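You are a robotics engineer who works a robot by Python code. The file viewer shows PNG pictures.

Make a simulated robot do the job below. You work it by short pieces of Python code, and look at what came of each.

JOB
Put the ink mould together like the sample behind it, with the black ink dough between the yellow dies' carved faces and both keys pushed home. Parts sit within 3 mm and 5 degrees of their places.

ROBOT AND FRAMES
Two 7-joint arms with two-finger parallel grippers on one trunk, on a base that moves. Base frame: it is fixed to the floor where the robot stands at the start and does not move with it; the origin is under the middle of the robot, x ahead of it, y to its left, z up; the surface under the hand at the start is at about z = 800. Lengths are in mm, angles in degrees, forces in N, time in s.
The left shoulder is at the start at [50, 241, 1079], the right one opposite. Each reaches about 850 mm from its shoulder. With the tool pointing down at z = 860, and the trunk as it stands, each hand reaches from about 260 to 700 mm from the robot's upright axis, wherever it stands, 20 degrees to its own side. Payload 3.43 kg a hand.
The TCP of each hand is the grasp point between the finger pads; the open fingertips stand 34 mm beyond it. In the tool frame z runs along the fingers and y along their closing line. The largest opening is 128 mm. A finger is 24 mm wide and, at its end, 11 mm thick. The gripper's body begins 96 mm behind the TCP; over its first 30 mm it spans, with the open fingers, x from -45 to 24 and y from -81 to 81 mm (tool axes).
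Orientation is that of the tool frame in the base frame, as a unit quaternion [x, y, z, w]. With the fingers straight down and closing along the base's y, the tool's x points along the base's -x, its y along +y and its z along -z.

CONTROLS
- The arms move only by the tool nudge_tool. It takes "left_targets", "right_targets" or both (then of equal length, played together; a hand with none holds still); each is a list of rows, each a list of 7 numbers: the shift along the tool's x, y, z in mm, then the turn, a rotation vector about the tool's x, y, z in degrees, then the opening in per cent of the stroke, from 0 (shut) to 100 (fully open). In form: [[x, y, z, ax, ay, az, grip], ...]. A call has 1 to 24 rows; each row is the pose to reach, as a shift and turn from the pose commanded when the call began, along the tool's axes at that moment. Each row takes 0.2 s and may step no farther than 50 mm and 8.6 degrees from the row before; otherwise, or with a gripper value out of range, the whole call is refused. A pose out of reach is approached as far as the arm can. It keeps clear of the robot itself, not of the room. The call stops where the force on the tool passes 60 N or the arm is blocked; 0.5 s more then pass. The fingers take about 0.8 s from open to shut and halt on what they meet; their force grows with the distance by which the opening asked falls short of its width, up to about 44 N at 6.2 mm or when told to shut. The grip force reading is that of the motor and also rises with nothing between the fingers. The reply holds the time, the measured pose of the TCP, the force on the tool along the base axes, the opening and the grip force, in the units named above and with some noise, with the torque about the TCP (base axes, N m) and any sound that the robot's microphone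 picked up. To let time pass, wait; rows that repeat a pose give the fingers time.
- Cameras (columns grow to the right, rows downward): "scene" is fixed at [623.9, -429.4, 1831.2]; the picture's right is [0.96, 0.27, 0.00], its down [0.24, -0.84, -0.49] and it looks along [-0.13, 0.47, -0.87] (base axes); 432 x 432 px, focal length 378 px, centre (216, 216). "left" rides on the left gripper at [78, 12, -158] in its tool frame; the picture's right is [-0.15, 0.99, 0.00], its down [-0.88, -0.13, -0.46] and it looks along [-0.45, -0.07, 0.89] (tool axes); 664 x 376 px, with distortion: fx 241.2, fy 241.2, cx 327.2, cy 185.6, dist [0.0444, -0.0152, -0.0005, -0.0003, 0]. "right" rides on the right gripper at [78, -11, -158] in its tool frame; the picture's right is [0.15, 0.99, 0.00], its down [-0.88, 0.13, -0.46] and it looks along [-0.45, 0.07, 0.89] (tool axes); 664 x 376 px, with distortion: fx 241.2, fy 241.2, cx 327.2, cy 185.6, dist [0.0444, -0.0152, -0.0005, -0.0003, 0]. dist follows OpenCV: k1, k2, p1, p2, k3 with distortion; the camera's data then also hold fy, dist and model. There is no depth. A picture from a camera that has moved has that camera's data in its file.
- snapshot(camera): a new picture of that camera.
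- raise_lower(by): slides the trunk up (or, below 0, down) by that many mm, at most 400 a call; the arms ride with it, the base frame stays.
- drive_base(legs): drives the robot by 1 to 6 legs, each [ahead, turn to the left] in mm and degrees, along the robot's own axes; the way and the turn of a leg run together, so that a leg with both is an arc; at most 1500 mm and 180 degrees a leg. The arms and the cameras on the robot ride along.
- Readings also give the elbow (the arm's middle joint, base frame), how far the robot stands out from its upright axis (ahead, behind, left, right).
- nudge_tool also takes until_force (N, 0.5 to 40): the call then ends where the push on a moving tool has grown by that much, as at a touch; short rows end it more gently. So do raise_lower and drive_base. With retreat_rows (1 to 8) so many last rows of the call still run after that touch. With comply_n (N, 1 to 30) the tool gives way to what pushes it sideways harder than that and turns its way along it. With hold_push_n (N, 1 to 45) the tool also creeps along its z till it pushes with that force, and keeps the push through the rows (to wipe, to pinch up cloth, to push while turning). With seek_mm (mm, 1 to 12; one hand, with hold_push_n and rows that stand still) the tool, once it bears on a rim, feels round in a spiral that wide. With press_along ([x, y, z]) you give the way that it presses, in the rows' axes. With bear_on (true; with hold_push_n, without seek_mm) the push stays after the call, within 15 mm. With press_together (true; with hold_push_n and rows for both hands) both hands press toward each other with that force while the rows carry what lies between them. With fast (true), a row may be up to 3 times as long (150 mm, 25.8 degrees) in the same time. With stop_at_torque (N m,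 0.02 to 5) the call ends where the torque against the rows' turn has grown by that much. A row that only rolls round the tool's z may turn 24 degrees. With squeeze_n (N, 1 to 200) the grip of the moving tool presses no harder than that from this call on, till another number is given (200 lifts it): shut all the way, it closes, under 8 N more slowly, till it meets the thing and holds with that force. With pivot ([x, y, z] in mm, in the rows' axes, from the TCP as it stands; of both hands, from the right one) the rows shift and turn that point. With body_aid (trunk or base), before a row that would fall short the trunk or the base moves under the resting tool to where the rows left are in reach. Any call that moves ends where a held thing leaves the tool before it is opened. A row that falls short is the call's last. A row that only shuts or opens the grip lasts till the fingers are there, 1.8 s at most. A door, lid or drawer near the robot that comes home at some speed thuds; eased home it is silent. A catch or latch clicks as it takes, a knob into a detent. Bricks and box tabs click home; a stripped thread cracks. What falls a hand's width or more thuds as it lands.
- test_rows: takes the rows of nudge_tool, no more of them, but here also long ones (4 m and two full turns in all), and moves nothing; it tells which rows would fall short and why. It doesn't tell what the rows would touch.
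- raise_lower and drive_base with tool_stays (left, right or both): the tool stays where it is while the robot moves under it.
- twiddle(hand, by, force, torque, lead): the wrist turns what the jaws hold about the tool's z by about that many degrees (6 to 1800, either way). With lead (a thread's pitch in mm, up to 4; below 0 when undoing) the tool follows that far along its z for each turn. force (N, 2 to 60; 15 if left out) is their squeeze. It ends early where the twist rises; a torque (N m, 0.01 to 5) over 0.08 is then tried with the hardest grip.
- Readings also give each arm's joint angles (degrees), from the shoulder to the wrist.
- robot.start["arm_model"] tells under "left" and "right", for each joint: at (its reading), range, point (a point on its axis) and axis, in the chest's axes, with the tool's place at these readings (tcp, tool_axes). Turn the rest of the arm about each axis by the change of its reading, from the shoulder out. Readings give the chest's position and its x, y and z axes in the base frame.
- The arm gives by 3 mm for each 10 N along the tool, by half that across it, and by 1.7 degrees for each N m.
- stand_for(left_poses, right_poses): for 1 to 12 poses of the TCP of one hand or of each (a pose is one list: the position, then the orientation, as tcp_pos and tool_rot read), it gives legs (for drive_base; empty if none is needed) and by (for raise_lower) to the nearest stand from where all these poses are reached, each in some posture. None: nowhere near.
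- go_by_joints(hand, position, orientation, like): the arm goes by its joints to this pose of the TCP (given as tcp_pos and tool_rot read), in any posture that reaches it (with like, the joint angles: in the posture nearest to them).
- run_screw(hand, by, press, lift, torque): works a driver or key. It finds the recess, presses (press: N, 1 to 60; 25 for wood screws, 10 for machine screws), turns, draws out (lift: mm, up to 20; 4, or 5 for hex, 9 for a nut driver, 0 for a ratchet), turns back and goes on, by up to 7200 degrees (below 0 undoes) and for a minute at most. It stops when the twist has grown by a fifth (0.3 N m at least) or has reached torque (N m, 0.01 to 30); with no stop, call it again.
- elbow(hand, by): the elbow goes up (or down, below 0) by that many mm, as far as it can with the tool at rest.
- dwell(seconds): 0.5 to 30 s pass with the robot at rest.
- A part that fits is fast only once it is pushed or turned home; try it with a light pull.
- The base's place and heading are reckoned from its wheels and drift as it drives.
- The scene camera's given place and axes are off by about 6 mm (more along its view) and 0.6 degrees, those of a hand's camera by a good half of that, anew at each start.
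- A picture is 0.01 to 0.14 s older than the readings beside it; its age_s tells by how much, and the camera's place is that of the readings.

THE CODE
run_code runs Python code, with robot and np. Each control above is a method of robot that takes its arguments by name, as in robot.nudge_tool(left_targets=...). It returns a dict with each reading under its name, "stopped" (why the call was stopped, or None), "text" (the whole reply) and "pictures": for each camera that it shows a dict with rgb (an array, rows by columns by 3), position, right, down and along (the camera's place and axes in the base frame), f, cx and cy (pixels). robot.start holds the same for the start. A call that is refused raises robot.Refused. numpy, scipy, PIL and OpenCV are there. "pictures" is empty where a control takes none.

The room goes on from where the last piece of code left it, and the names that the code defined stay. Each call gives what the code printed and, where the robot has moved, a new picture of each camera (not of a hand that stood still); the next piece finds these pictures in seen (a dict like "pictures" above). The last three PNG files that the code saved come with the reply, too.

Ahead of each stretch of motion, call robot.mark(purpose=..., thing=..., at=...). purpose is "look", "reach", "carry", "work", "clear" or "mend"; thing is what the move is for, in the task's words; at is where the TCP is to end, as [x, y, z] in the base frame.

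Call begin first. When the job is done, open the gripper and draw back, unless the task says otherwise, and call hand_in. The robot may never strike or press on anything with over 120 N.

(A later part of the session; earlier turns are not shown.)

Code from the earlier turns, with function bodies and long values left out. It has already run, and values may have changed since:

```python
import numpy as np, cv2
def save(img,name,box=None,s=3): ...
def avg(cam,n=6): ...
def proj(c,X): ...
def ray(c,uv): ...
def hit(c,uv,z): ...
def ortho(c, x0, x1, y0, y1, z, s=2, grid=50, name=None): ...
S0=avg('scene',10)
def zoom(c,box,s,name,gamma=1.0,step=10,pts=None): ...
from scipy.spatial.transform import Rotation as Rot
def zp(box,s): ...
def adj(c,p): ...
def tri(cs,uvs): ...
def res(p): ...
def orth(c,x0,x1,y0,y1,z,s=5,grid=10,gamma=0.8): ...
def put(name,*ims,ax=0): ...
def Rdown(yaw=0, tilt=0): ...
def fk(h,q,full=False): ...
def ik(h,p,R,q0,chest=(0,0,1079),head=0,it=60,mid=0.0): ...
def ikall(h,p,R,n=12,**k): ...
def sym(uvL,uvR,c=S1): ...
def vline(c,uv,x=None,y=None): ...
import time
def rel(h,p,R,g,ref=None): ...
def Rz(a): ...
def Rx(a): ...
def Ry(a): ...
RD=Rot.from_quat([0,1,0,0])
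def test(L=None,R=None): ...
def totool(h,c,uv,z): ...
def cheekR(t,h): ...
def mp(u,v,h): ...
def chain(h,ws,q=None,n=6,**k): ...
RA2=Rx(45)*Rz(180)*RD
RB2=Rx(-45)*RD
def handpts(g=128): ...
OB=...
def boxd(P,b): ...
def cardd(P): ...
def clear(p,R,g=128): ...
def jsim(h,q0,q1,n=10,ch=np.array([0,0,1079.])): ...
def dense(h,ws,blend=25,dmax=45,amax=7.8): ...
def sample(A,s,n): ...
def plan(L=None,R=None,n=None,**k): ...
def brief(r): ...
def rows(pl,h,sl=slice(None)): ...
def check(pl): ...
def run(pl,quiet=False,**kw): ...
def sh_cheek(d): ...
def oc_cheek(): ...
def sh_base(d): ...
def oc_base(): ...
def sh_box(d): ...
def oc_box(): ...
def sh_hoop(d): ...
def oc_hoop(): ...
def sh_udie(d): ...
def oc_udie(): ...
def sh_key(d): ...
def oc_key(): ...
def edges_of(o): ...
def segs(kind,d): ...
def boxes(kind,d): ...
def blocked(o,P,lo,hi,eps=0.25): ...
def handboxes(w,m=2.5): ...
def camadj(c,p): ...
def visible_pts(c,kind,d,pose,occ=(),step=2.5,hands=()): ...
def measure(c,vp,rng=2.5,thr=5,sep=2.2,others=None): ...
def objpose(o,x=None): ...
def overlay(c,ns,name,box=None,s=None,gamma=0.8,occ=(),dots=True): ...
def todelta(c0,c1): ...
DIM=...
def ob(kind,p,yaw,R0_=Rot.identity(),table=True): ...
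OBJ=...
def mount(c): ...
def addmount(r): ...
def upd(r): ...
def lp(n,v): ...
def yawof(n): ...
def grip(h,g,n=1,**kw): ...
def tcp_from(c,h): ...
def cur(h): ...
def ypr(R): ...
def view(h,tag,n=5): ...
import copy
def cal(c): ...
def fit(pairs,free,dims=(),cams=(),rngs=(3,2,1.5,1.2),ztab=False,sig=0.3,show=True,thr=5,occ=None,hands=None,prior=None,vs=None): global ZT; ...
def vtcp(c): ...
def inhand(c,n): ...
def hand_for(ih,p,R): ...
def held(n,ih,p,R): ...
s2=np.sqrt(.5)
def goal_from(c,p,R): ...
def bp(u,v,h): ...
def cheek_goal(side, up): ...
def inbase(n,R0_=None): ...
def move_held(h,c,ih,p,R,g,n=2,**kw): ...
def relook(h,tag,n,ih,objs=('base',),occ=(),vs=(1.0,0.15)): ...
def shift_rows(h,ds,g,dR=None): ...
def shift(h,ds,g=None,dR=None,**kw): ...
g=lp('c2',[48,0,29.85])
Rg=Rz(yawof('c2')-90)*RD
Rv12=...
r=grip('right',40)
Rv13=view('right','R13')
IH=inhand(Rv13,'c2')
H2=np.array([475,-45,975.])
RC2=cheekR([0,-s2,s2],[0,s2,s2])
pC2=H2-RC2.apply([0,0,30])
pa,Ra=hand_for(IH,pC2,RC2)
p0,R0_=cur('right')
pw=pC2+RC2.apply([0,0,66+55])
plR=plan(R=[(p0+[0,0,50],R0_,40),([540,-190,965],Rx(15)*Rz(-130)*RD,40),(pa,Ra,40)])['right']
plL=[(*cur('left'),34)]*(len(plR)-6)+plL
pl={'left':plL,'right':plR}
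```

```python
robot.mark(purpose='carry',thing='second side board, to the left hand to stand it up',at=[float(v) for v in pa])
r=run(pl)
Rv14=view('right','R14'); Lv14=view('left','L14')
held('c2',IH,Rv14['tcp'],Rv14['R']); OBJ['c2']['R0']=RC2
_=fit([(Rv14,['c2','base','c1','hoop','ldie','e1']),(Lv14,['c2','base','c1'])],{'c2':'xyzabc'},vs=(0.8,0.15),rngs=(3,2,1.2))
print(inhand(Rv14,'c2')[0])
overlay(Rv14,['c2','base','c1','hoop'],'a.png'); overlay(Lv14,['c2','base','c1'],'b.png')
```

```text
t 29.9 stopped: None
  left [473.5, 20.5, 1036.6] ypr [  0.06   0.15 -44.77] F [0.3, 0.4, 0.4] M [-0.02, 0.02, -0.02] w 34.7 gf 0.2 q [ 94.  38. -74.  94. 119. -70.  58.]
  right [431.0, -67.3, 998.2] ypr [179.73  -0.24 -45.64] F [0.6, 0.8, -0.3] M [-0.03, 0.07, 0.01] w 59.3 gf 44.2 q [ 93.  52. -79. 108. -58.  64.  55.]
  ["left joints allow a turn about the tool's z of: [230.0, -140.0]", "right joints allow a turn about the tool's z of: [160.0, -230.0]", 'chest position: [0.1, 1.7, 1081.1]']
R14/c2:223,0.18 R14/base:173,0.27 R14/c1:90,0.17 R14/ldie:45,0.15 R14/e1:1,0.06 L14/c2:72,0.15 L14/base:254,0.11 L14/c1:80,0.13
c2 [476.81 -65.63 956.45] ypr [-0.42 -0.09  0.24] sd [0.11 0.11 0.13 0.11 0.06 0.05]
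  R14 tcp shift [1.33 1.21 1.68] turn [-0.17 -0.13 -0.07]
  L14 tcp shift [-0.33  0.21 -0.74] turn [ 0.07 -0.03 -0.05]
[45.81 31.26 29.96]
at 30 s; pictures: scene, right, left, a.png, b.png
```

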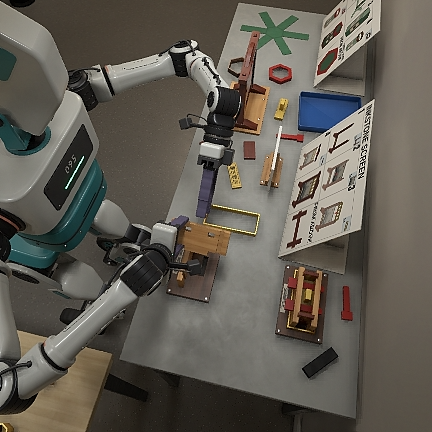

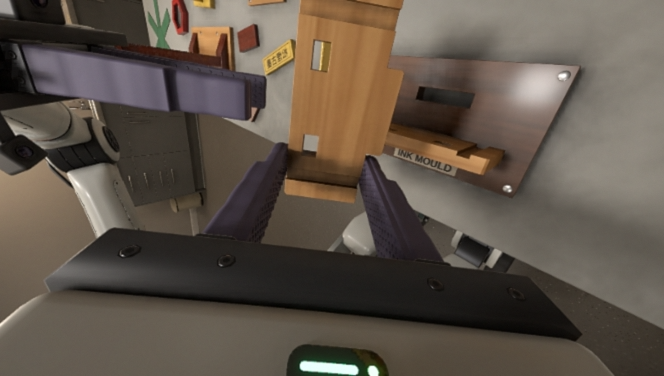

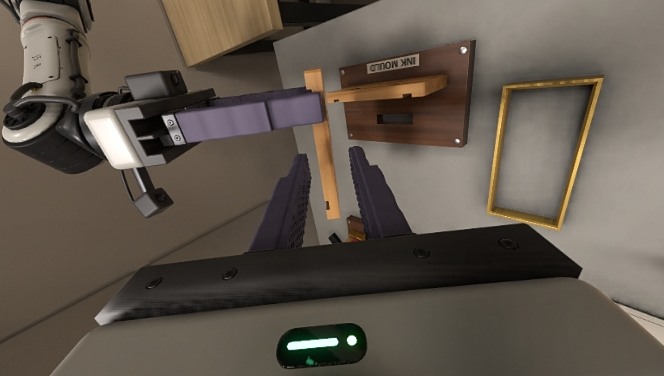

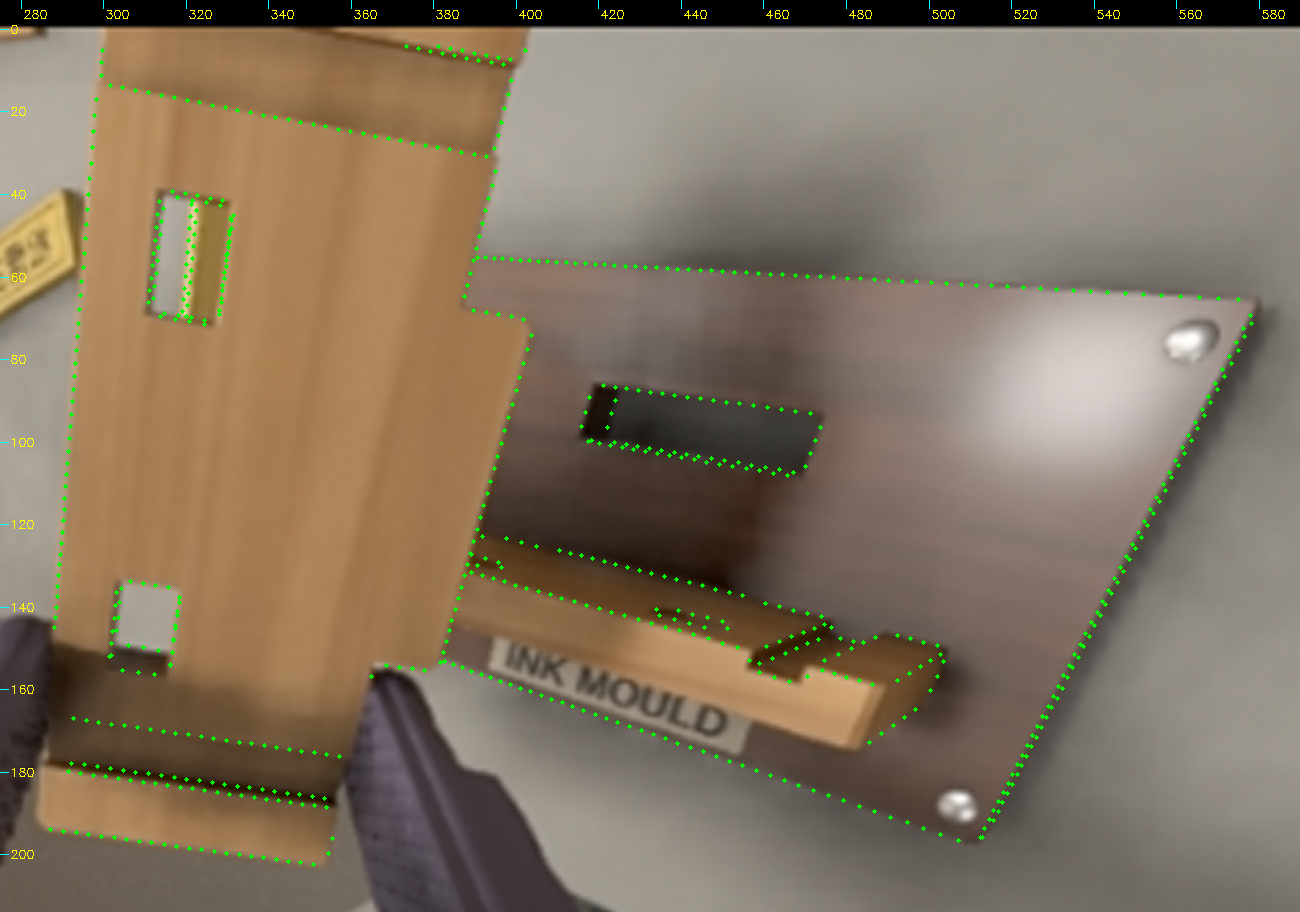

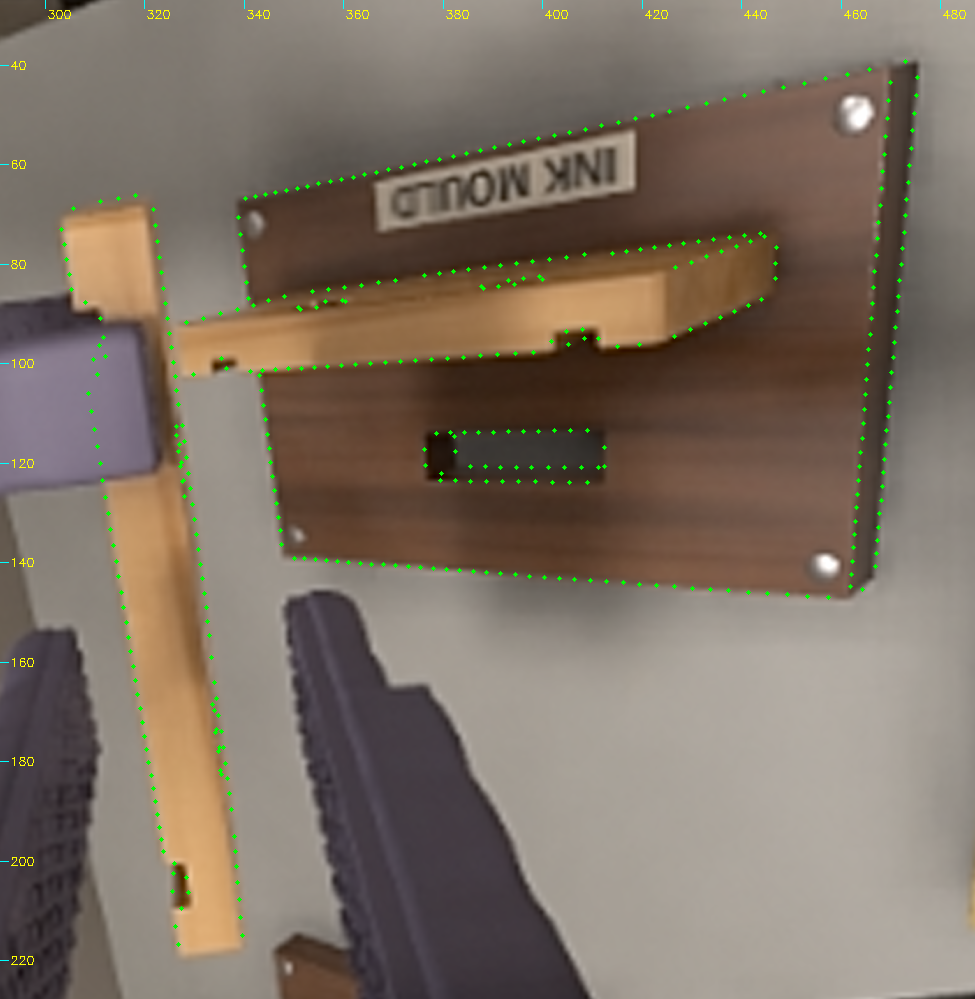

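```python
o=OBJ['c2']; Rb=o['R']*Rot.from_matrix(np.array([[1,0,0],[0,-1,0],[0,0,-1.]])); pb=lp('c2',[0,0,66])
pg,Rg=goal_from(Lv14,pb,Rb); print(pg,ypr(Rg))
pl=plan(L=[(pg,Rg,30)],n=3)
if check(pl):
    robot.mark(purpose='reach',thing='second side board, top edge',at=[float(v) for v in pg])
    r=run(pl)
    Rv15=view('right','R15'); Lv15=view('left','L15')
    _=fit([(Rv15,['c2','base','c1','ldie']),(Lv15,['c2','base','c1'])],{'c2':'xyzabc'},vs=(0.8,0.15),rngs=(3,2,1.2))
    ih=inhand(Lv15,'c2'); print(ih[0],ih[1].as_matrix().round(4).tolist())
    if abs(ih[0][1])<2 and abs(ih[0][0])<4:
        r=grip('left',0)
```

```text
[ 477.41  -19.41 1004.1 ] [ -0.37  -0.06 -44.82]
left 3 rows; nearest ('panel', 172) lowest 962
every row is in reach
t 31.2 stopped: None
  left [477.8, -17.5, 1004.0] ypr [ -0.59  -0.37 -44.92] F [-0.4, 0.5, 0.0] M [0.01, -0.02, -0.01] w 29.7 gf 0.1 q [ 93.  33. -77.  93. 116. -65.  58.]
  right [431.2, -67.1, 998.3] ypr [179.79  -0.09 -45.39] F [0.0, 0.2, -0.9] M [-0.01, 0.01, 0.01] w 59.3 gf 44.2 q [ 95.  52. -81. 108. -57.  63.  54.]
  ["left joints allow a turn about the tool's z of: [230.0, -140.0]", 'chest position: [-0.9, 0.9, 1077.1]']
R15/c2:198,0.18 R15/base:175,0.26 R15/c1:90,0.18 R15/ldie:34,0.14 L15/c2:91,0.18 L15/base:303,0.14 L15/c1:96,0.15
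c2 [477.13 -65.42 956.89] ypr [-0.45 -0.18 -0.09] sd [0.1  0.11 0.12 0.09 0.05 0.05]
  R15 tcp shift [1.48 1.25 1.75] turn [-0.19 -0.08 -0.09]
  L15 tcp shift [-0.74 -0.96 -1.31] turn [ 0.04 -0.   -0.09]
[ 0.88  1.36 66.79] [[1.0, -0.0047, 0.0002], [-0.0047, -1.0, 0.0025], [0.0002, -0.0025, -1.0]]
t 32.0 stopped: None
  left [477.9, -17.3, 1003.8] ypr [ -0.49  -0.32 -44.92] F [0.1, -0.5, -1.1] M [0.07, 0.01, 0.04] w 13.0 gf 43.9 q [ 93.  33. -77.  93. 116. -65.  58.]
  right [431.0, -66.9, 998.3] ypr [179.79  -0.09 -45.39] F [0.7, 0.3, 0.4] M [-0.05, 0.01, -0.03] w 59.3 gf 44.1 q [ 95.  52. -81. 108. -57.  63.  54.]
  ["left joints allow a turn about the tool's z of: [230.0, -140.0]", 'chest position: [-0.9, 1.0, 1077.1]']
at 32 s; pictures: scene, left
```

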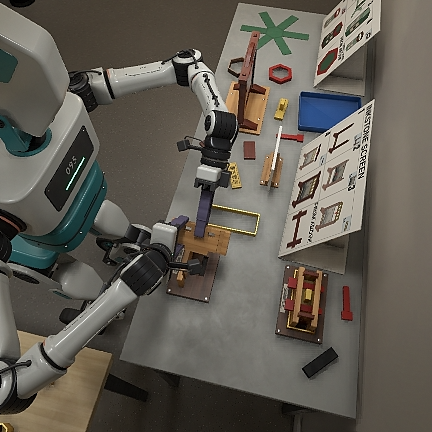

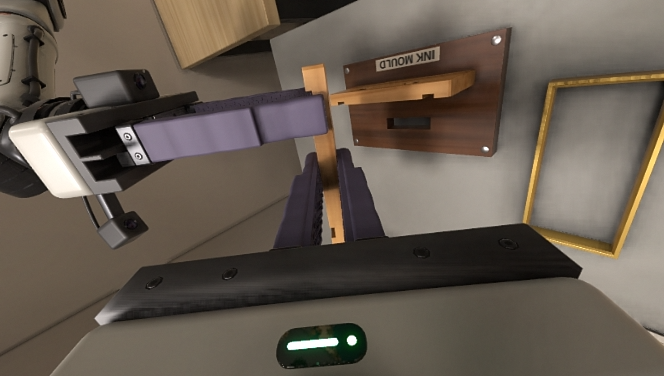

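```python
robot.mark(purpose='clear',thing='second side board',at=[float(v) for v in cur('right')[0]])
r=grip('right',76)
Rv16=view('right','R16'); Lv16=view('left','L16')
_=fit([(Rv16,['c2','base','c1','ldie']),(Lv16,['c2','base','c1'])],{'c2':'xyzabc'},vs=(0.8,0.15),rngs=(2.5,1.5,1.2))
IH=inhand(Lv16,'c2'); print(IH[0],IH[1].as_matrix().round(4).tolist())
pc,Rc=cheek_goal(1,22); pg,Rg=hand_for(IH,pc,Rc); print(pg,ypr(Rg))
pL,RL=cur('left'); pR,RR=cur('right')
waitR=np.array([470,-265,1000.])
plR=plan(R=[(pR-RR.apply([0,0,60]),RR,80),(waitR,RA2,112)],n=6)['right']
plL=plan(L=[(pL+[0,0,0.1],RL,0),(pg+[8,0,72],Rz(4)*Rg,0),(pg,Rg,0)])['left']
plL=[(pL,RL,0)]*2+plL; plR=plR+[plR[-1]]*(len(plL)-len(plR))
pl={'left':plL,'right':plR}
def boxpts(n,step=8):
    o=OBJ[n]; S=segs(o['kind'],DIM[o['kind']]); return np.concatenate([np.linspace(a,b,max(2,int(np.linalg.norm(a-b)/step))) for a,b in S])
def objd(P,n):
    o=OBJ[n]; Q=o['R'].inv().apply(P-o['p']); lo,hi=boxes(o['kind'],DIM[o['kind']])
    return np.linalg.norm(np.maximum(np.maximum(lo[None]-Q[:,None],Q[:,None]-hi[None]),0),axis=2).min()
for w,v in zip(plL,plR):
    P=(w[1]*IH[1]).apply(boxpts('c2'))+w[0]+w[1].apply(IH[0])
    A=v[1].apply(handpts(v[2]))+v[0]; B=np.r_[P,w[1].apply(handpts(14))+w[0]]
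    print(np.round(w[0]),'low',P[:,2].min().round(),'c1',round(objd(B,'c1')),'hands apart',np.linalg.norm(A[:,None]-B[None],axis=2).min().round())
ok=check(pl)
```

```text
t 32.8 stopped: None
  left [477.8, -17.6, 1003.7] ypr [ -0.59  -0.37 -44.92] F [0.2, 0.1, -0.9] M [0.0, 0.03, 0.0] w 13.0 gf 44.2 q [ 93.  33. -77.  93. 116. -65.  58.]
  right [431.1, -66.9, 998.5] ypr [179.79  -0.09 -45.39] F [-0.5, 0.1, 0.1] M [-0.02, 0.0, 0.01] w 76.4 gf 0.1 q [ 95.  52. -81. 108. -57.  63.  54.]
  ["right joints allow a turn about the tool's z of: [160.0, -230.0]", 'chest position: [-0.9, 1.0, 1077.1]']
R16/c2:136,0.14 R16/base:159,0.20 R16/c1:89,0.18 R16/ldie:29,0.17 L16/c2:36,0.17 L16/base:309,0.18 L16/c1:99,0.17
c2 [477.17 -64.87 958.75] ypr [-0.49 -0.43 -1.03] sd [0.09 0.16 0.18 0.21 0.06 0.07]
  R16 tcp shift [0.44 1.18 2.94] turn [-0.21  0.16 -0.03]
  L16 tcp shift [-0.86 -0.97 -1.26] turn [ 0.05 -0.05 -0.08]
[ 0.66  0.23 64.88] [[1.0, -0.0016, 0.0022], [-0.0017, -0.9998, 0.0197], [0.0022, -0.0197, -0.9998]]
[486.87 -59.48 905.74] [-87.6    0.13   1.13]
[ 479.  -18. 1006.] low 946.0 c1 68 hands apart 10.0
[ 479.  -18. 1006.] low 946.0 c1 68 hands apart 39.0
[ 480.  -20. 1005.] low 943.0 c1 64 hands apart 58.0
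[ 481.  -24. 1003.] low 937.0 c1 58 hands apart 80.0
[ 482.  -27. 1000.] low 931.0 c1 52 hands apart 100.0
[484. -30. 998.] low 926.0 c1 47 hands apart 121.0
[485. -34. 996.] low 921.0 c1 42 hands apart 123.0
[486. -37. 993.] low 916.0 c1 38 hands apart 117.0
[487. -40. 991.] low 912.0 c1 36 hands apart 111.0
[489. -44. 989.] low 909.0 c1 35 hands apart 103.0
[490. -47. 986.] low 906.0 c1 33 hands apart 95.0
[491. -50. 984.] low 904.0 c1 33 hands apart 89.0
[493. -53. 982.] low 902.0 c1 35 hands apart 84.0
[494. -57. 980.] low 901.0 c1 39 hands apart 81.0
[493. -59. 961.] low 885.0 c1 37 hands apart 91.0
[489. -59. 925.] low 848.0 c1 25 hands apart 87.0
[487. -59. 906.] low 829.0 c1 20 hands apart 88.0
left 17 rows; nearest ('panel', 173) lowest 871
right 17 rows; nearest ('sample', 277) lowest 929
every row is in reach
at 33 s; pictures: scene, right
```

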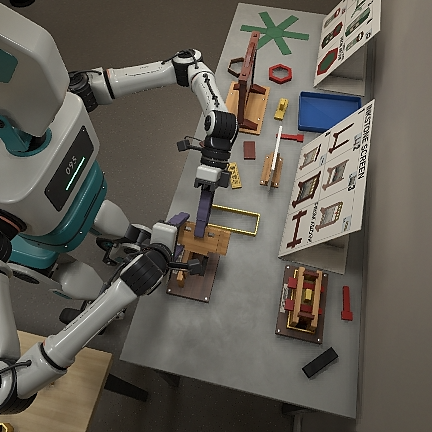

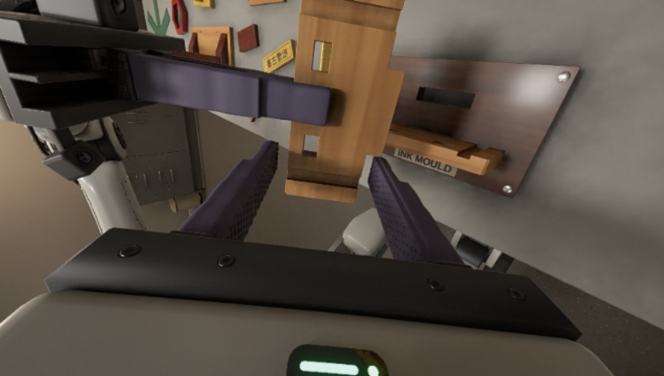

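```python
FL=Rot.from_matrix(np.array([[1,0,0],[0,-1,0],[0,0,-1.]]))
IH=(np.array([0.8,1.0,66.3]),Rz(-0.15)*FL)
pc,Rc=cheek_goal(1,21); pg,Rg=hand_for(IH,pc,Rc); print(pg,ypr(Rg))
plL=plan(L=[(pg+[8,0,72],Rz(4)*Rg,0),(pg,Rg,0)])['left']
plR=plan(R=[(pR-RR.apply([0,0,60]),RR,80),(waitR,RA2,112)],n=6)['right']
plL=[(pL,RL,0)]*2+plL; plR=plR+[plR[-1]]*(len(plL)-len(plR)); pl={'left':plL,'right':plR}
if check(pl):
    robot.mark(purpose='carry',thing='second side board, to the far slot',at=[float(v) for v in pg])
    r=run(pl)
    OBJ['c2']['R0']=cheekR([-1,0,0],[0,0,1])
    Lv17=relook('left','L17','c2',IH,objs=('base','c1','hoop'))
    Rv17=view('right','R17')
    _=fit([(Rv17,['base','c1','hoop'])],{},vs=(1.0,0.2),rngs=(3,2,1.2),occ=['c2'])
    for views in ([(Lv17,['c2'])],[(Rv17,['c2'])],[(Lv17,['c2']),(Rv17,['c2'])]):
        held('c2',IH,*vtcp(Lv17)); _=fit(views,{'c2':'xyc' if len(views)==1 else 'xyzc'},rngs=(2,1.5,1.2),occ=['c1']); print('  ->',inbase('c2'),inhand(Lv17,'c2')[0])
    overlay(Lv17,['c2','base','c1'],'a.png'); overlay(Rv17,['c2','base','c1'],'b.png')
```

```text
[487.37 -59.46 906.17] [-87.66   0.     0.  ]
left 17 rows; nearest ('panel', 173) lowest 872
right 17 rows; nearest ('sample', 277) lowest 929
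every row is in reach
t 36.7 stopped: None
  left [483.7, -59.0, 901.0] ypr [-87.89  -0.08   0.08] F [-0.5, 0.7, 0.1] M [0.01, -0.01, 0.0] w 13.0 gf 44.2 q [ 98.  -2. -90.  67.  97. -92. -19.]
  right [468.3, -265.6, 998.6] ypr [-179.87   -0.32  -45.03] F [0.5, 0.2, -0.4] M [0.0, 0.01, -0.01] w 111.5 gf 0.1 q [ 91.  66. -76.  87. -49.  87.  26.]
  ["left joints allow a turn about the tool's z of: [150.0, -190.0]", "right joints allow a turn about the tool's z of: [150.0, -200.0]", 'chest position: [-0.3, 0.8, 1078.3]']
L17/base:172,0.16 L17/c1:82,0.09
  L17 tcp shift [-0.    0.92 -1.52] turn [0.09 0.03 0.05]
-> c2 in base [19.07  0.46 16.56] [-0.22 -0.12  0.11]
R17/base:113,0.12 R17/c1:44,0.10 R17/hoop:54,0.19
  R17 tcp shift [1.18 2.69 1.07] turn [ 0.05  0.15 -0.26]
L17/c2:79,0.11
c2 [484.74 -58.35 835.43] ypr [ 2.14 -0.12  0.11] sd [0.04 0.09 0.05]
  -> (array([19.39,  0.42, 16.56]), array([-0.35, -0.12,  0.11])) [ 0.76  1.32 66.3 ]
R17/c2:39,0.14
c2 [484.23 -58.31 835.43] ypr [ 2.13 -0.12  0.11] sd [0.15 0.32 0.15]
  -> (array([18.88,  0.48, 16.56]), array([-0.36, -0.12,  0.11])) [ 0.82  0.81 66.3 ]
L17/c2:79,0.14 R17/c2:40,0.20
c2 [484.6  -58.4  835.46] ypr [ 2.   -0.12  0.11] sd [0.04 0.08 0.26 0.04]
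  -> (array([19.24,  0.38, 16.59]), array([-0.49, -0.12,  0.11])) [ 0.72  1.18 66.27]
at 37 s; pictures: scene, right, left, a.png, b.png
```

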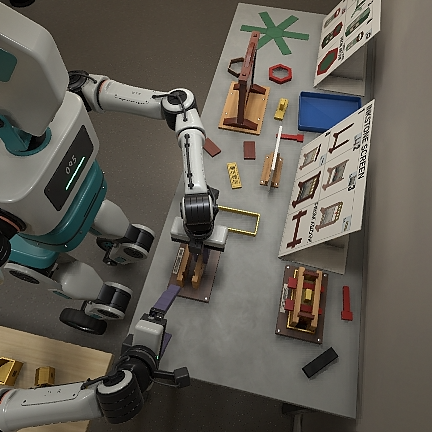

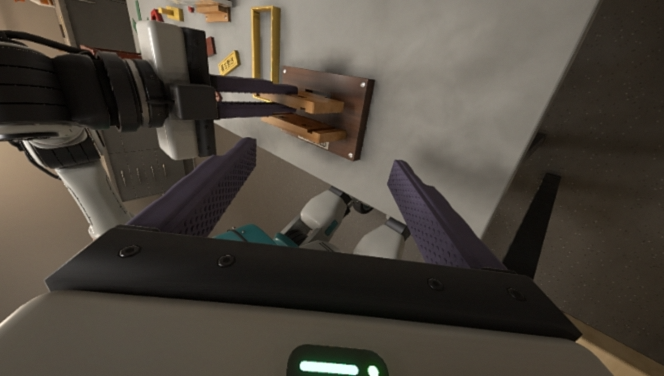

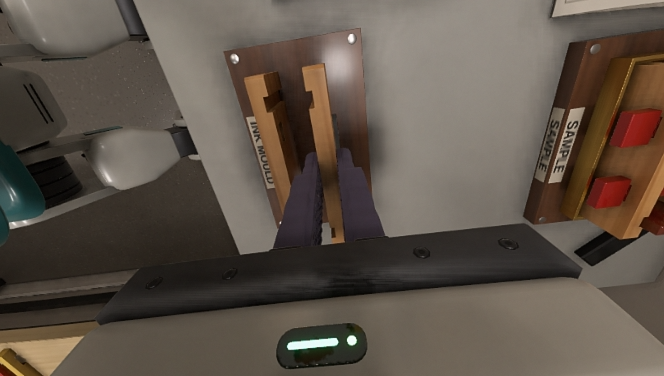

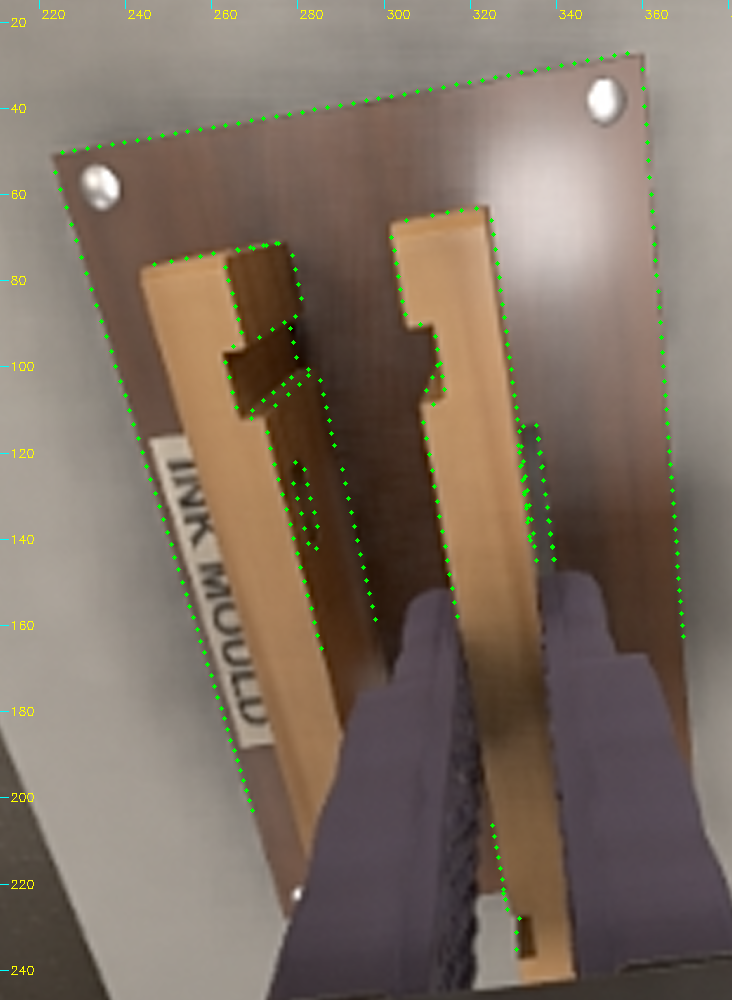

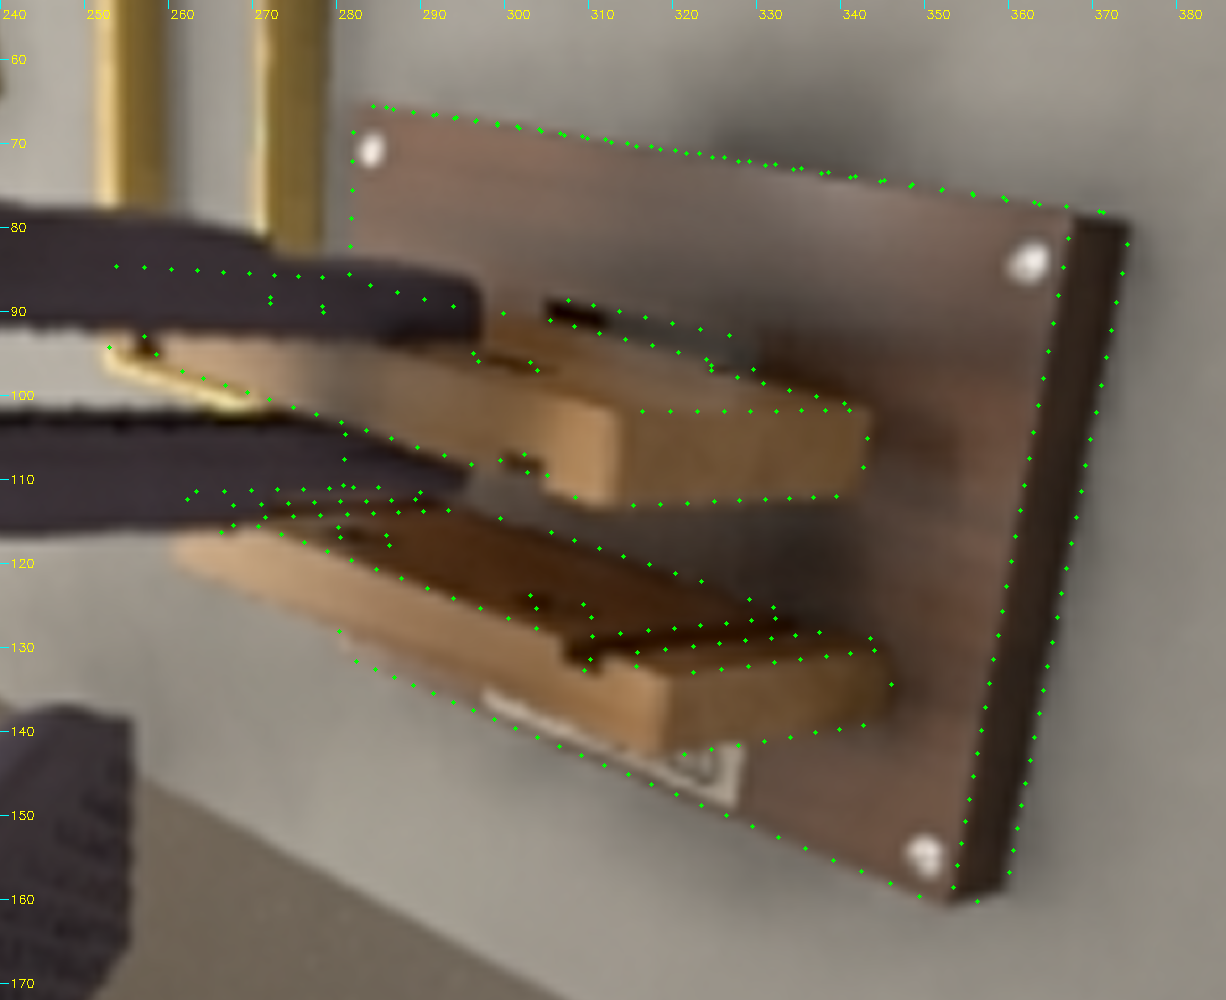

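```python
IH=(np.array([0.76,1.2,66.3]),Rz(0.0)*FL*Rz(-0.0))
held('c2',IH,*vtcp(Lv17)); _=fit([(Lv17,['c2'])],{'c2':'xyc'},rngs=(1.5,1.2),occ=['c1'],show=False); IH=inhand(Lv17,'c2'); IH=(IH[0]-[0,0.12,0],IH[1])
r=shift('left',[[2.5,-.3,-1],[3.7,-.4,-2]],dR=Rz(0.3))
Lv18=relook('left','L18','c2',IH,objs=('base','c1'))
```

```text
t 37.3 stopped: None
  left [487.7, -60.2, 900.8] ypr [-87.41   0.     0.  ] F [-0.1, 0.1, 0.0] M [0.02, 0.02, -0.03] w 13.0 gf 43.7 q [ 98.  -2. -90.  66.  97. -93. -20.]
  right [468.2, -265.6, 998.5] ypr [-179.87   -0.32  -45.03] F [0.5, -0.2, -0.5] M [0.01, -0.02, -0.02] w 111.5 gf 0.1 q [ 91.  66. -76.  87. -49.  87.  26.]
  ["left joints allow a turn about the tool's z of: [150.0, -190.0]", 'chest position: [-0.3, 0.8, 1078.3]']
L18/base:180,0.18 L18/c1:83,0.08
  L18 tcp shift [ 0.19 -0.18  0.22] turn [ 0.07 -0.02 -0.05]
-> c2 in base [23.35 -0.67 16.45] [ 0.06 -0.08  0.06]
at 37 s; pictures: scene, left
```

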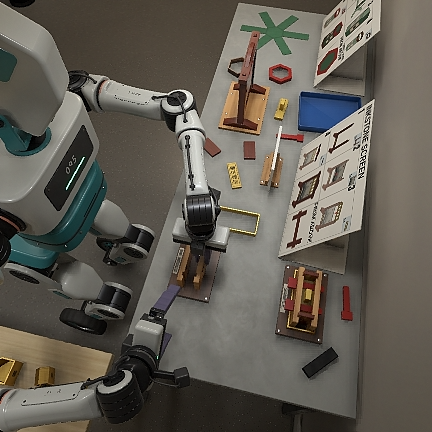

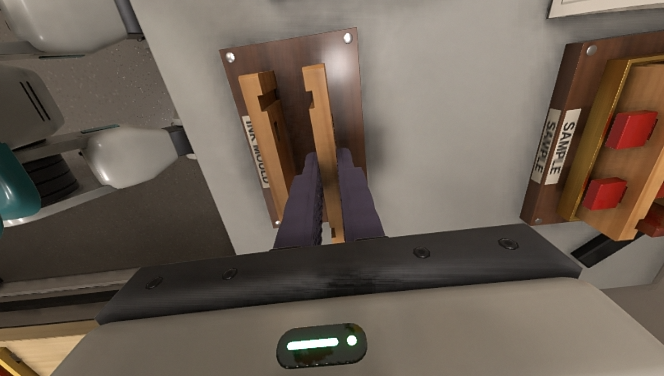

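```python
robot.mark(purpose='carry',thing='second side board, into the far slot',at=[float(v) for v in cur('left')[0]+[-.3,.4,-16.5]])
r=shift('left',[[-.3,.4,-z] for z in (2,5,8,12,16,18.5)],until_force=12)
Lv19=relook('left','L19','c2',IH,objs=('base','c1'))
```

```text
t 38.7 stopped: None
  left [487.7, -59.6, 887.0] ypr [-87.41   0.     0.  ] F [-0.4, 1.8, 7.8] M [-0.24, 0.1, -0.03] w 13.0 gf 43.7 q [ 96.  -2. -91.  66.  96. -91. -19.]
  right [468.2, -265.0, 1000.1] ypr [-179.87   -0.32  -45.03] F [-0.5, 0.3, -0.3] M [0.02, -0.01, 0.0] w 111.5 gf 0.2 q [ 91.  66. -76.  87. -49.  87.  26.]
  ["left joints allow a turn about the tool's z of: [150.0, -190.0]", 'chest position: [-0.9, -0.3, 1079.1]']
L19/base:181,0.17 L19/c1:93,0.08
  L19 tcp shift [-0.71  1.18 -0.42] turn [ 0.19  0.07 -0.04]
-> c2 in base [23.4   0.12  0.91] [ 0.05 -0.11  0.17]
at 39 s; pictures: scene, left
```

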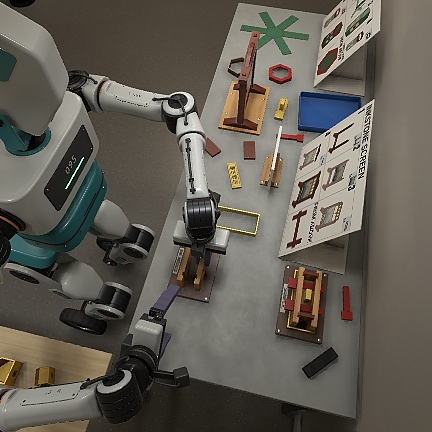

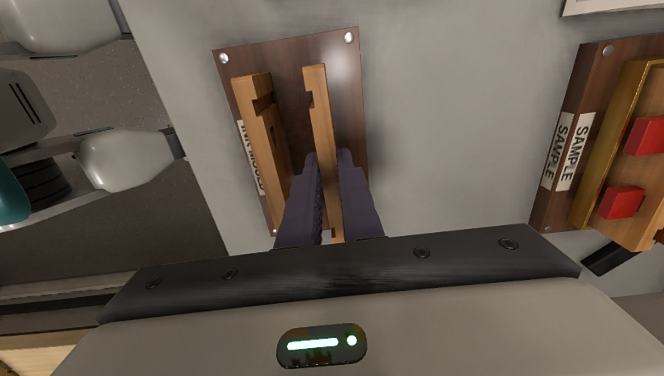

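```python
robot.mark(purpose='clear',thing='second side board',at=[float(v) for v in cur('left')[0]])
r=grip('left',25)
OBJ['c2']['p'],OBJ['c2']['R']=cheek_goal(1,0)
g=lp('ldie',[0,0,36]); Rg=Rz(yawof('ldie')+90)*RD; print(g,ypr(Rg))
p0,R0_=cur('left')
pl=plan(L=[(p0+[0,0,58],R0_,28),(g+[-5,-40,100],Rz(-10)*Rg,116),(g+[0,0,35],Rg,116)])
for w in pl['left']:
    B=w[1].apply(handpts(w[2]))+w[0]; print(np.round(w[0]),round(w[2]),'cheeks',round(objd(B,'c1')),round(objd(B,'c2')))
if check(pl):
    robot.mark(purpose='reach',thing='lower yellow die',at=[float(v) for v in g])
    r=run(pl)
    Lv20=view('left','L20'); Rv20=view('right','R20')
    _=fit([(Lv20,['ldie','hoop','e1','e2','base','c1','c2'])],{},vs=(1,0.15),rngs=(3,2,1.2))
    print(inhand(Lv20,'ldie')[0])
    overlay(Lv20,['ldie','hoop','e1','e2','base','c1','c2'],'a.png')
```

```text
t 39.9 stopped: None
  left [487.7, -59.5, 887.0] ypr [-87.41   0.     0.  ] F [0.7, 0.4, 0.4] M [0.01, 0.03, -0.03] w 25.3 gf 0.1 q [ 96.  -2. -91.  66.  96. -92. -19.]
  right [468.7, -265.0, 999.7] ypr [-179.87   -0.32  -45.03] F [-0.2, -0.1, 0.1] M [-0.01, -0.01, -0.01] w 111.5 gf 0.1 q [ 91.  66. -76.  87. -49.  87.  26.]
  ["left joints allow a turn about the tool's z of: [150.0, -190.0]", 'chest position: [0.2, 0.8, 1078.3]']
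[493.89 275.07 836.43] [24.67  0.    0.  ]
[488. -61. 913.] 26 cheeks 15 6
[488. -49. 944.] 31 cheeks 33 32
[488. -27. 943.] 38 cheeks 32 32
[488.  -4. 943.] 45 cheeks 31 31
[488.  18. 942.] 51 cheeks 30 31
[488.  41. 942.] 58 cheeks 31 30
[488.  63. 941.] 65 cheeks 36 32
[489.  85. 940.] 71 cheeks 45 38
[489. 108. 940.] 78 cheeks 59 51
[489. 130. 939.] 85 cheeks 75 66
[489. 153. 939.] 91 cheeks 91 83
[489. 175. 938.] 98 cheeks 108 101
[489. 198. 937.] 105 cheeks 126 120
[489. 220. 937.] 112 cheeks 146 138
[490. 245. 921.] 116 cheeks 169 159
[493. 265. 889.] 116 cheeks 190 178
[494. 275. 871.] 116 cheeks 200 187
left 17 rows; nearest ('panel', 55) lowest 837
every row is in reach
t 43.8 stopped: None
  left [495.1, 278.2, 866.8] ypr [24.71  0.38 -0.15] F [-0.6, -0.8, -0.9] M [-0.01, -0.01, 0.02] w 116.1 gf 0.0 q [ 98.  50. -97.  93.  96. -89.  67.]
  right [468.4, -265.3, 999.7] ypr [-179.87   -0.32  -45.03] F [0.7, -0.9, -0.4] M [0.03, 0.02, 0.01] w 111.5 gf 0.0 q [ 91.  66. -76.  87. -49.  87.  26.]
  ["left joints allow a turn about the tool's z of: [240.0, -100.0]", 'chest position: [0.0, 0.7, 1078.7]']
L20/ldie:142,0.19 L20/hoop:463,0.34 L20/e1:165,0.22 L20/e2:43,0.23 L20/base:102,0.18
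  L20 tcp shift [-0.48  0.19 -0.88] turn [-0.    0.08 -0.04]
[ 1.38 -0.94 67.84]
at 44 s; pictures: scene, left, a.png
```

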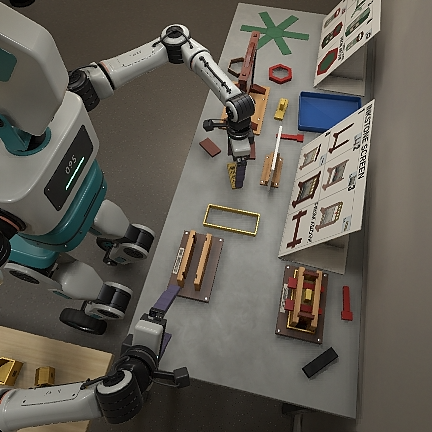

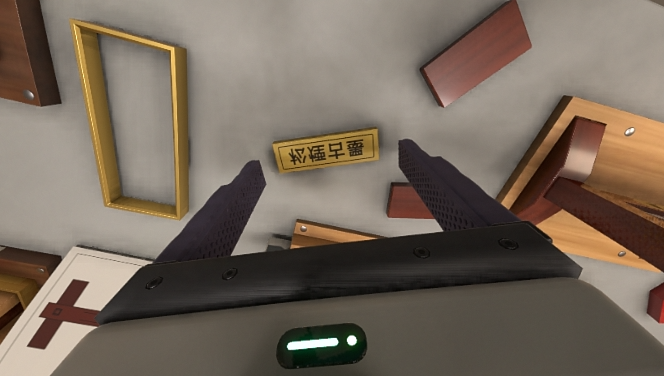

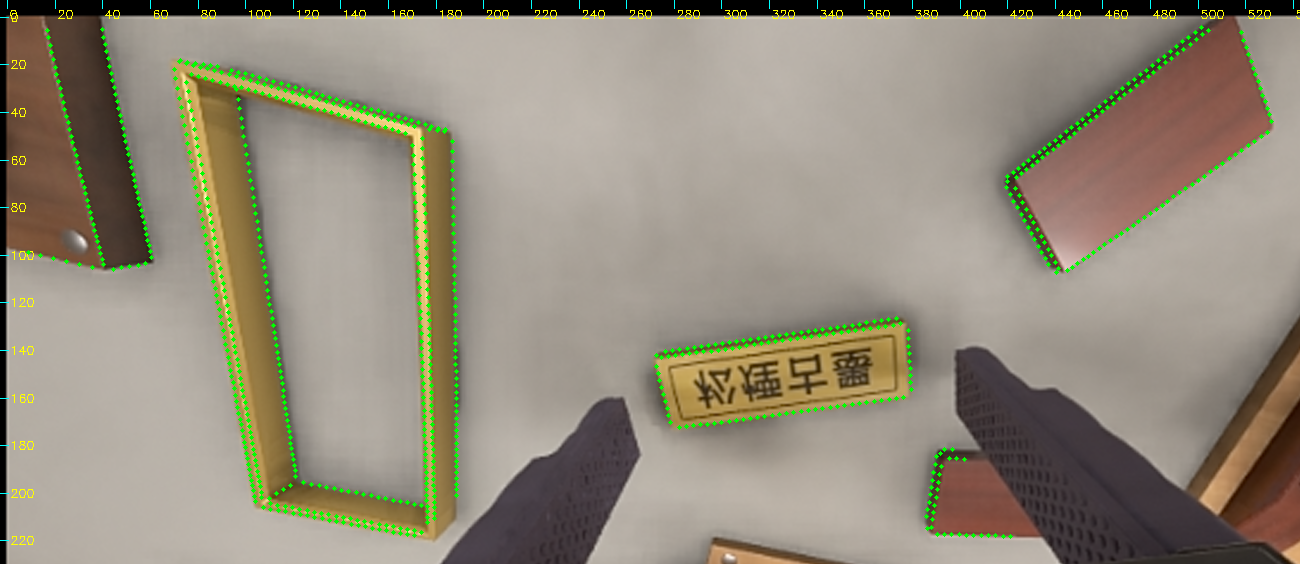

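```python
YOFF={'left':1.2,'right':1.5}
Rg=Rz(yawof('ldie')+90)*RD; g=lp('ldie',[0,0,36])-Rg.apply([0,YOFF['left'],0])
pg,Rg=goal_from(Lv20,g,Rg)
r=run(plan(L=[(pg,Rg,112)],n=3))
Lv21=view('left','L21')
_=fit([(Lv21,['ldie','hoop','e1','e2','base'])],{},vs=(1,0.15),rngs=(3,2,1.2)); ih=inhand(Lv21,'ldie'); print(ih[0])
if 33.5<ih[0][2]<38 and abs(ih[0][0])<2.5:
    r=grip('left',85)
    Lv22=view('left','L22'); Lv22['dv']=Lv21['dv'].copy(); OBJ['ldie_0']=copy.deepcopy(OBJ['ldie'])
    _=fit([(Lv22,['ldie'])],{'ldie':'xyc'},rngs=(2,1.2)); IH=inhand(Lv22,'ldie'); print(IH[0],IH[1].as_matrix().round(4).tolist())
    overlay(Lv22,['ldie'],'a.png')
```

```text
t 44.9 stopped: None
  left [492.1, 271.9, 836.1] ypr [24.71 -0.09 -0.14] F [0.5, -0.6, 0.2] M [0.01, 0.02, 0.0] w 112.0 gf 0.0 q [ 95.  50. -98.  95.  93. -85.  69.]
  right [468.6, -265.3, 999.6] ypr [-179.87   -0.32  -45.03] F [0.1, -1.0, -0.2] M [-0.01, 0.02, 0.0] w 111.5 gf 0.1 q [ 91.  66. -76.  87. -49.  87.  26.]
  ["left joints allow a turn about the tool's z of: [240.0, -100.0]", 'chest position: [0.2, 0.8, 1078.5]']
L21/ldie:137,0.19 L21/hoop:551,0.21 L21/e1:196,0.50 L21/e2:14,0.91 L21/base:45,0.44
  L21 tcp shift [ 0.67 -1.08 -0.24] turn [ 0.24  0.32 -0.27]
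[-2.24  4.51 37.31]
t 45.4 stopped: None
  left [492.6, 273.0, 836.2] ypr [24.71 -0.09 -0.14] F [-0.1, 0.1, 0.9] M [0.04, 0.03, -0.01] w 97.4 gf 44.3 q [ 95.  50. -98.  94.  93. -86.  69.]
  right [468.6, -265.3, 999.6] ypr [-179.87   -0.32  -45.03] F [0.2, 0.2, -0.2] M [-0.01, 0.01, 0.0] w 111.5 gf 0.1 q [ 91.  66. -76.  87. -49.  87.  26.]
  ["left joints allow a turn about the tool's z of: [240.0, -100.0]", 'chest position: [0.2, 0.8, 1078.5]']
L22/ldie:122,0.23
ldie [493.02 274.68 800.43] ypr [-65.47   0.     0.  ] sd [0.12 0.27 0.06]
[ 1.38  2.84 37.84] [[-0.0038, -1.0, 0.0011], [-1.0, 0.0038, 0.0043], [-0.0043, -0.001, -1.0]]
at 45 s; pictures: scene, left, a.png
```

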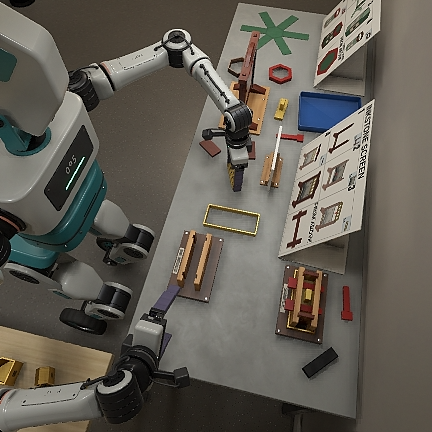

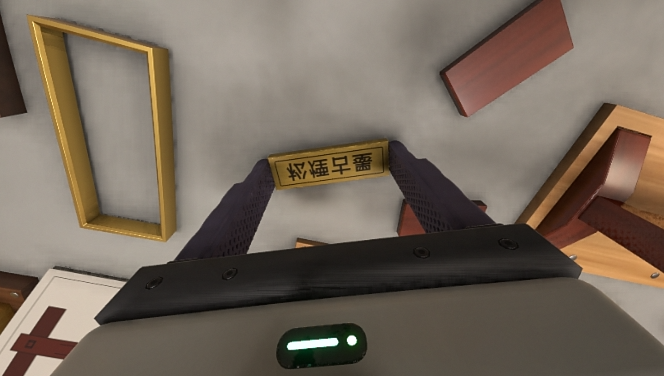

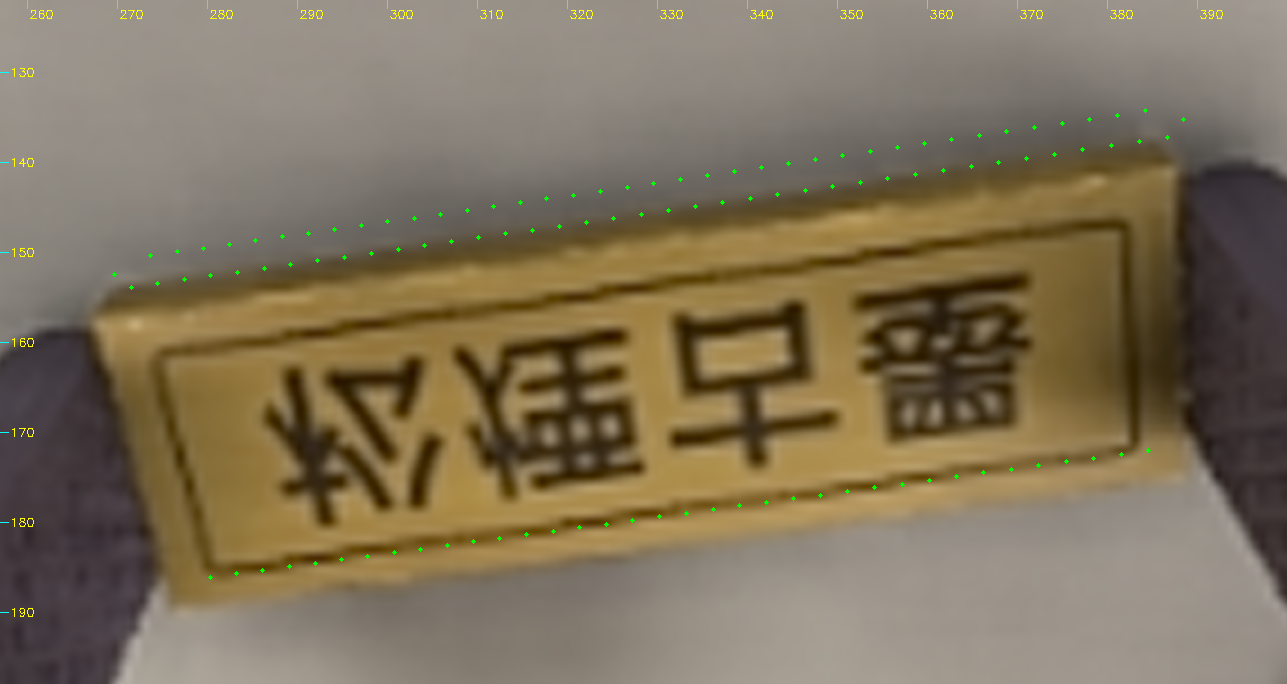

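```python
def sample(A,s,n):
    w=np.ones(n)
    if n>=6: w[0]=.6;w[-3:]=[.8,.45,.15]
    elif n>=4: w[0]=.7;w[-2:]=[.6,.2]
    elif n==3: w[-1]=.3
    t=np.cumsum(w)/w.sum()*s[-1]
    B=np.stack([np.interp(t,s,A[:,k]) for k in range(8)],1)
    return [(b[:3],Rot.from_quat(b[3:7]),b[7]) for b in B]
def plan(L=None,R=None,n=None,**k):
    D={h:dense(h,w,**k) for h,w in(('left',L),('right',R)) if w}
    m=max(s[-1] for A,s in D.values()); n0=int(np.ceil(m+2.0)) if m>3.4 else (int(np.ceil(m+1.5)) if m>2.3 else (3 if m>0.3 else 2))
    n=max(n or 1,n0)
    while True:
        eff=n-2.0 if n>=6 else n-1.5 if n>=4 else 2.3 if n==3 else n
        if eff>=m: break
        n+=1
    return {h:sample(A,s,n) for h,(A,s) in D.items()}
_=fit([(Lv22,['hoop','e1','e2','base'])],{},vs=(1,0.15),rngs=(3,2,1.2))
IH=(np.array([-1.6,1.2,37.3]),IH[1]); held('ldie',IH,*vtcp(Lv22))
_=fit([(Lv22,['ldie'])],{'ldie':'xyzc'},rngs=(1.5,1.2)); IH=inhand(Lv22,'ldie'); print(IH[0],IH[1].as_matrix().round(4).tolist())
overlay(Lv22,['ldie'],'a.png')
```

```text
L22/hoop:583,0.20 L22/e1:127,0.30 L22/e2:10,0.19 L22/base:52,0.52
  L22 tcp shift [ 0.32  0.42 -1.81] turn [-0.78  0.71 -0.38]
L22/ldie:139,0.18
ldie [494.87 274.57 801.43] ypr [-65.72  -0.77  -0.79] sd [0.15 0.27 0.33 0.05]
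[-0.44  0.95 35.25] [[-0.0012, -1.0, 0.001], [-1.0, 0.0012, 0.0043], [-0.0043, -0.001, -1.0]]
at 45 s; pictures: a.png
```

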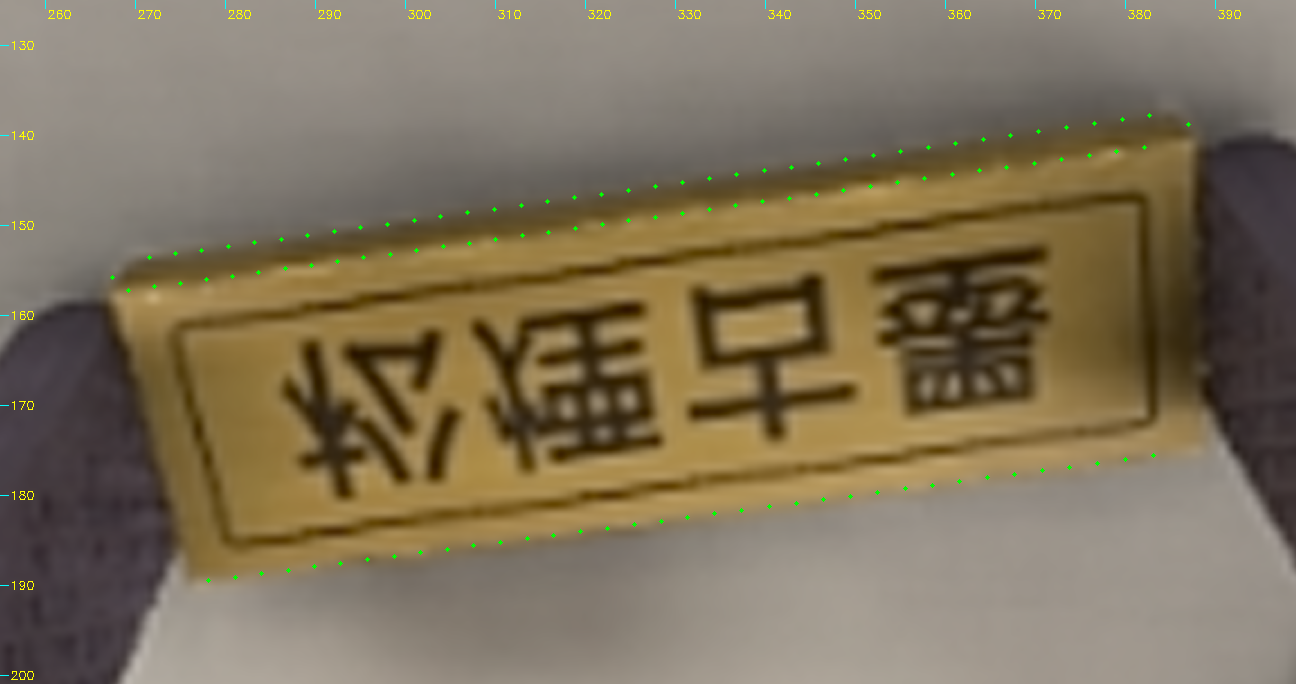

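```python
t0=time.time()
IHdie=IH
OBJ['c1']['R0']=cheekR([1,0,0],[0,0,1])
OBJ['sbase']=ob('base',[776.5,-87,818.9],2.5); 
def sample_parts():
    b=OBJ['sbase']
    for n,side in(('sc1',-1),('sc2',1)):
        R0_=cheekR([-side,0,0],[0,0,1]); OBJ[n]=dict(kind='cheek',p=lp('sbase',[side*23,0,0]),R=b['R']*R0_,R0=R0_,table=True)
    OBJ['shoop']=dict(kind='hoop',p=b['p'].copy(),R=b['R'],R0=Rot.identity(),table=True)
sample_parts()
_=fit([(S0,['sbase'])],{'sbase':'xyc'},rngs=(3,2,1.2),occ=['sc1','sc2','shoop']); sample_parts()
overlay(Lv19,['sbase','sc1','sc2','shoop'],'a.png'); overlay(Rv12,['sbase','sc1','sc2','shoop'],'b.png'); zoom(Lv21,(20,5,190,250),5,'c.png',0.7)
```

```text
S0/sbase:44,0.09
sbase [776.84 -85.52 818.9 ] ypr [2.45 0.   0.  ] sd [0.25 0.48 0.27]
at 45 s; pictures: a.png, b.png, c.png
```

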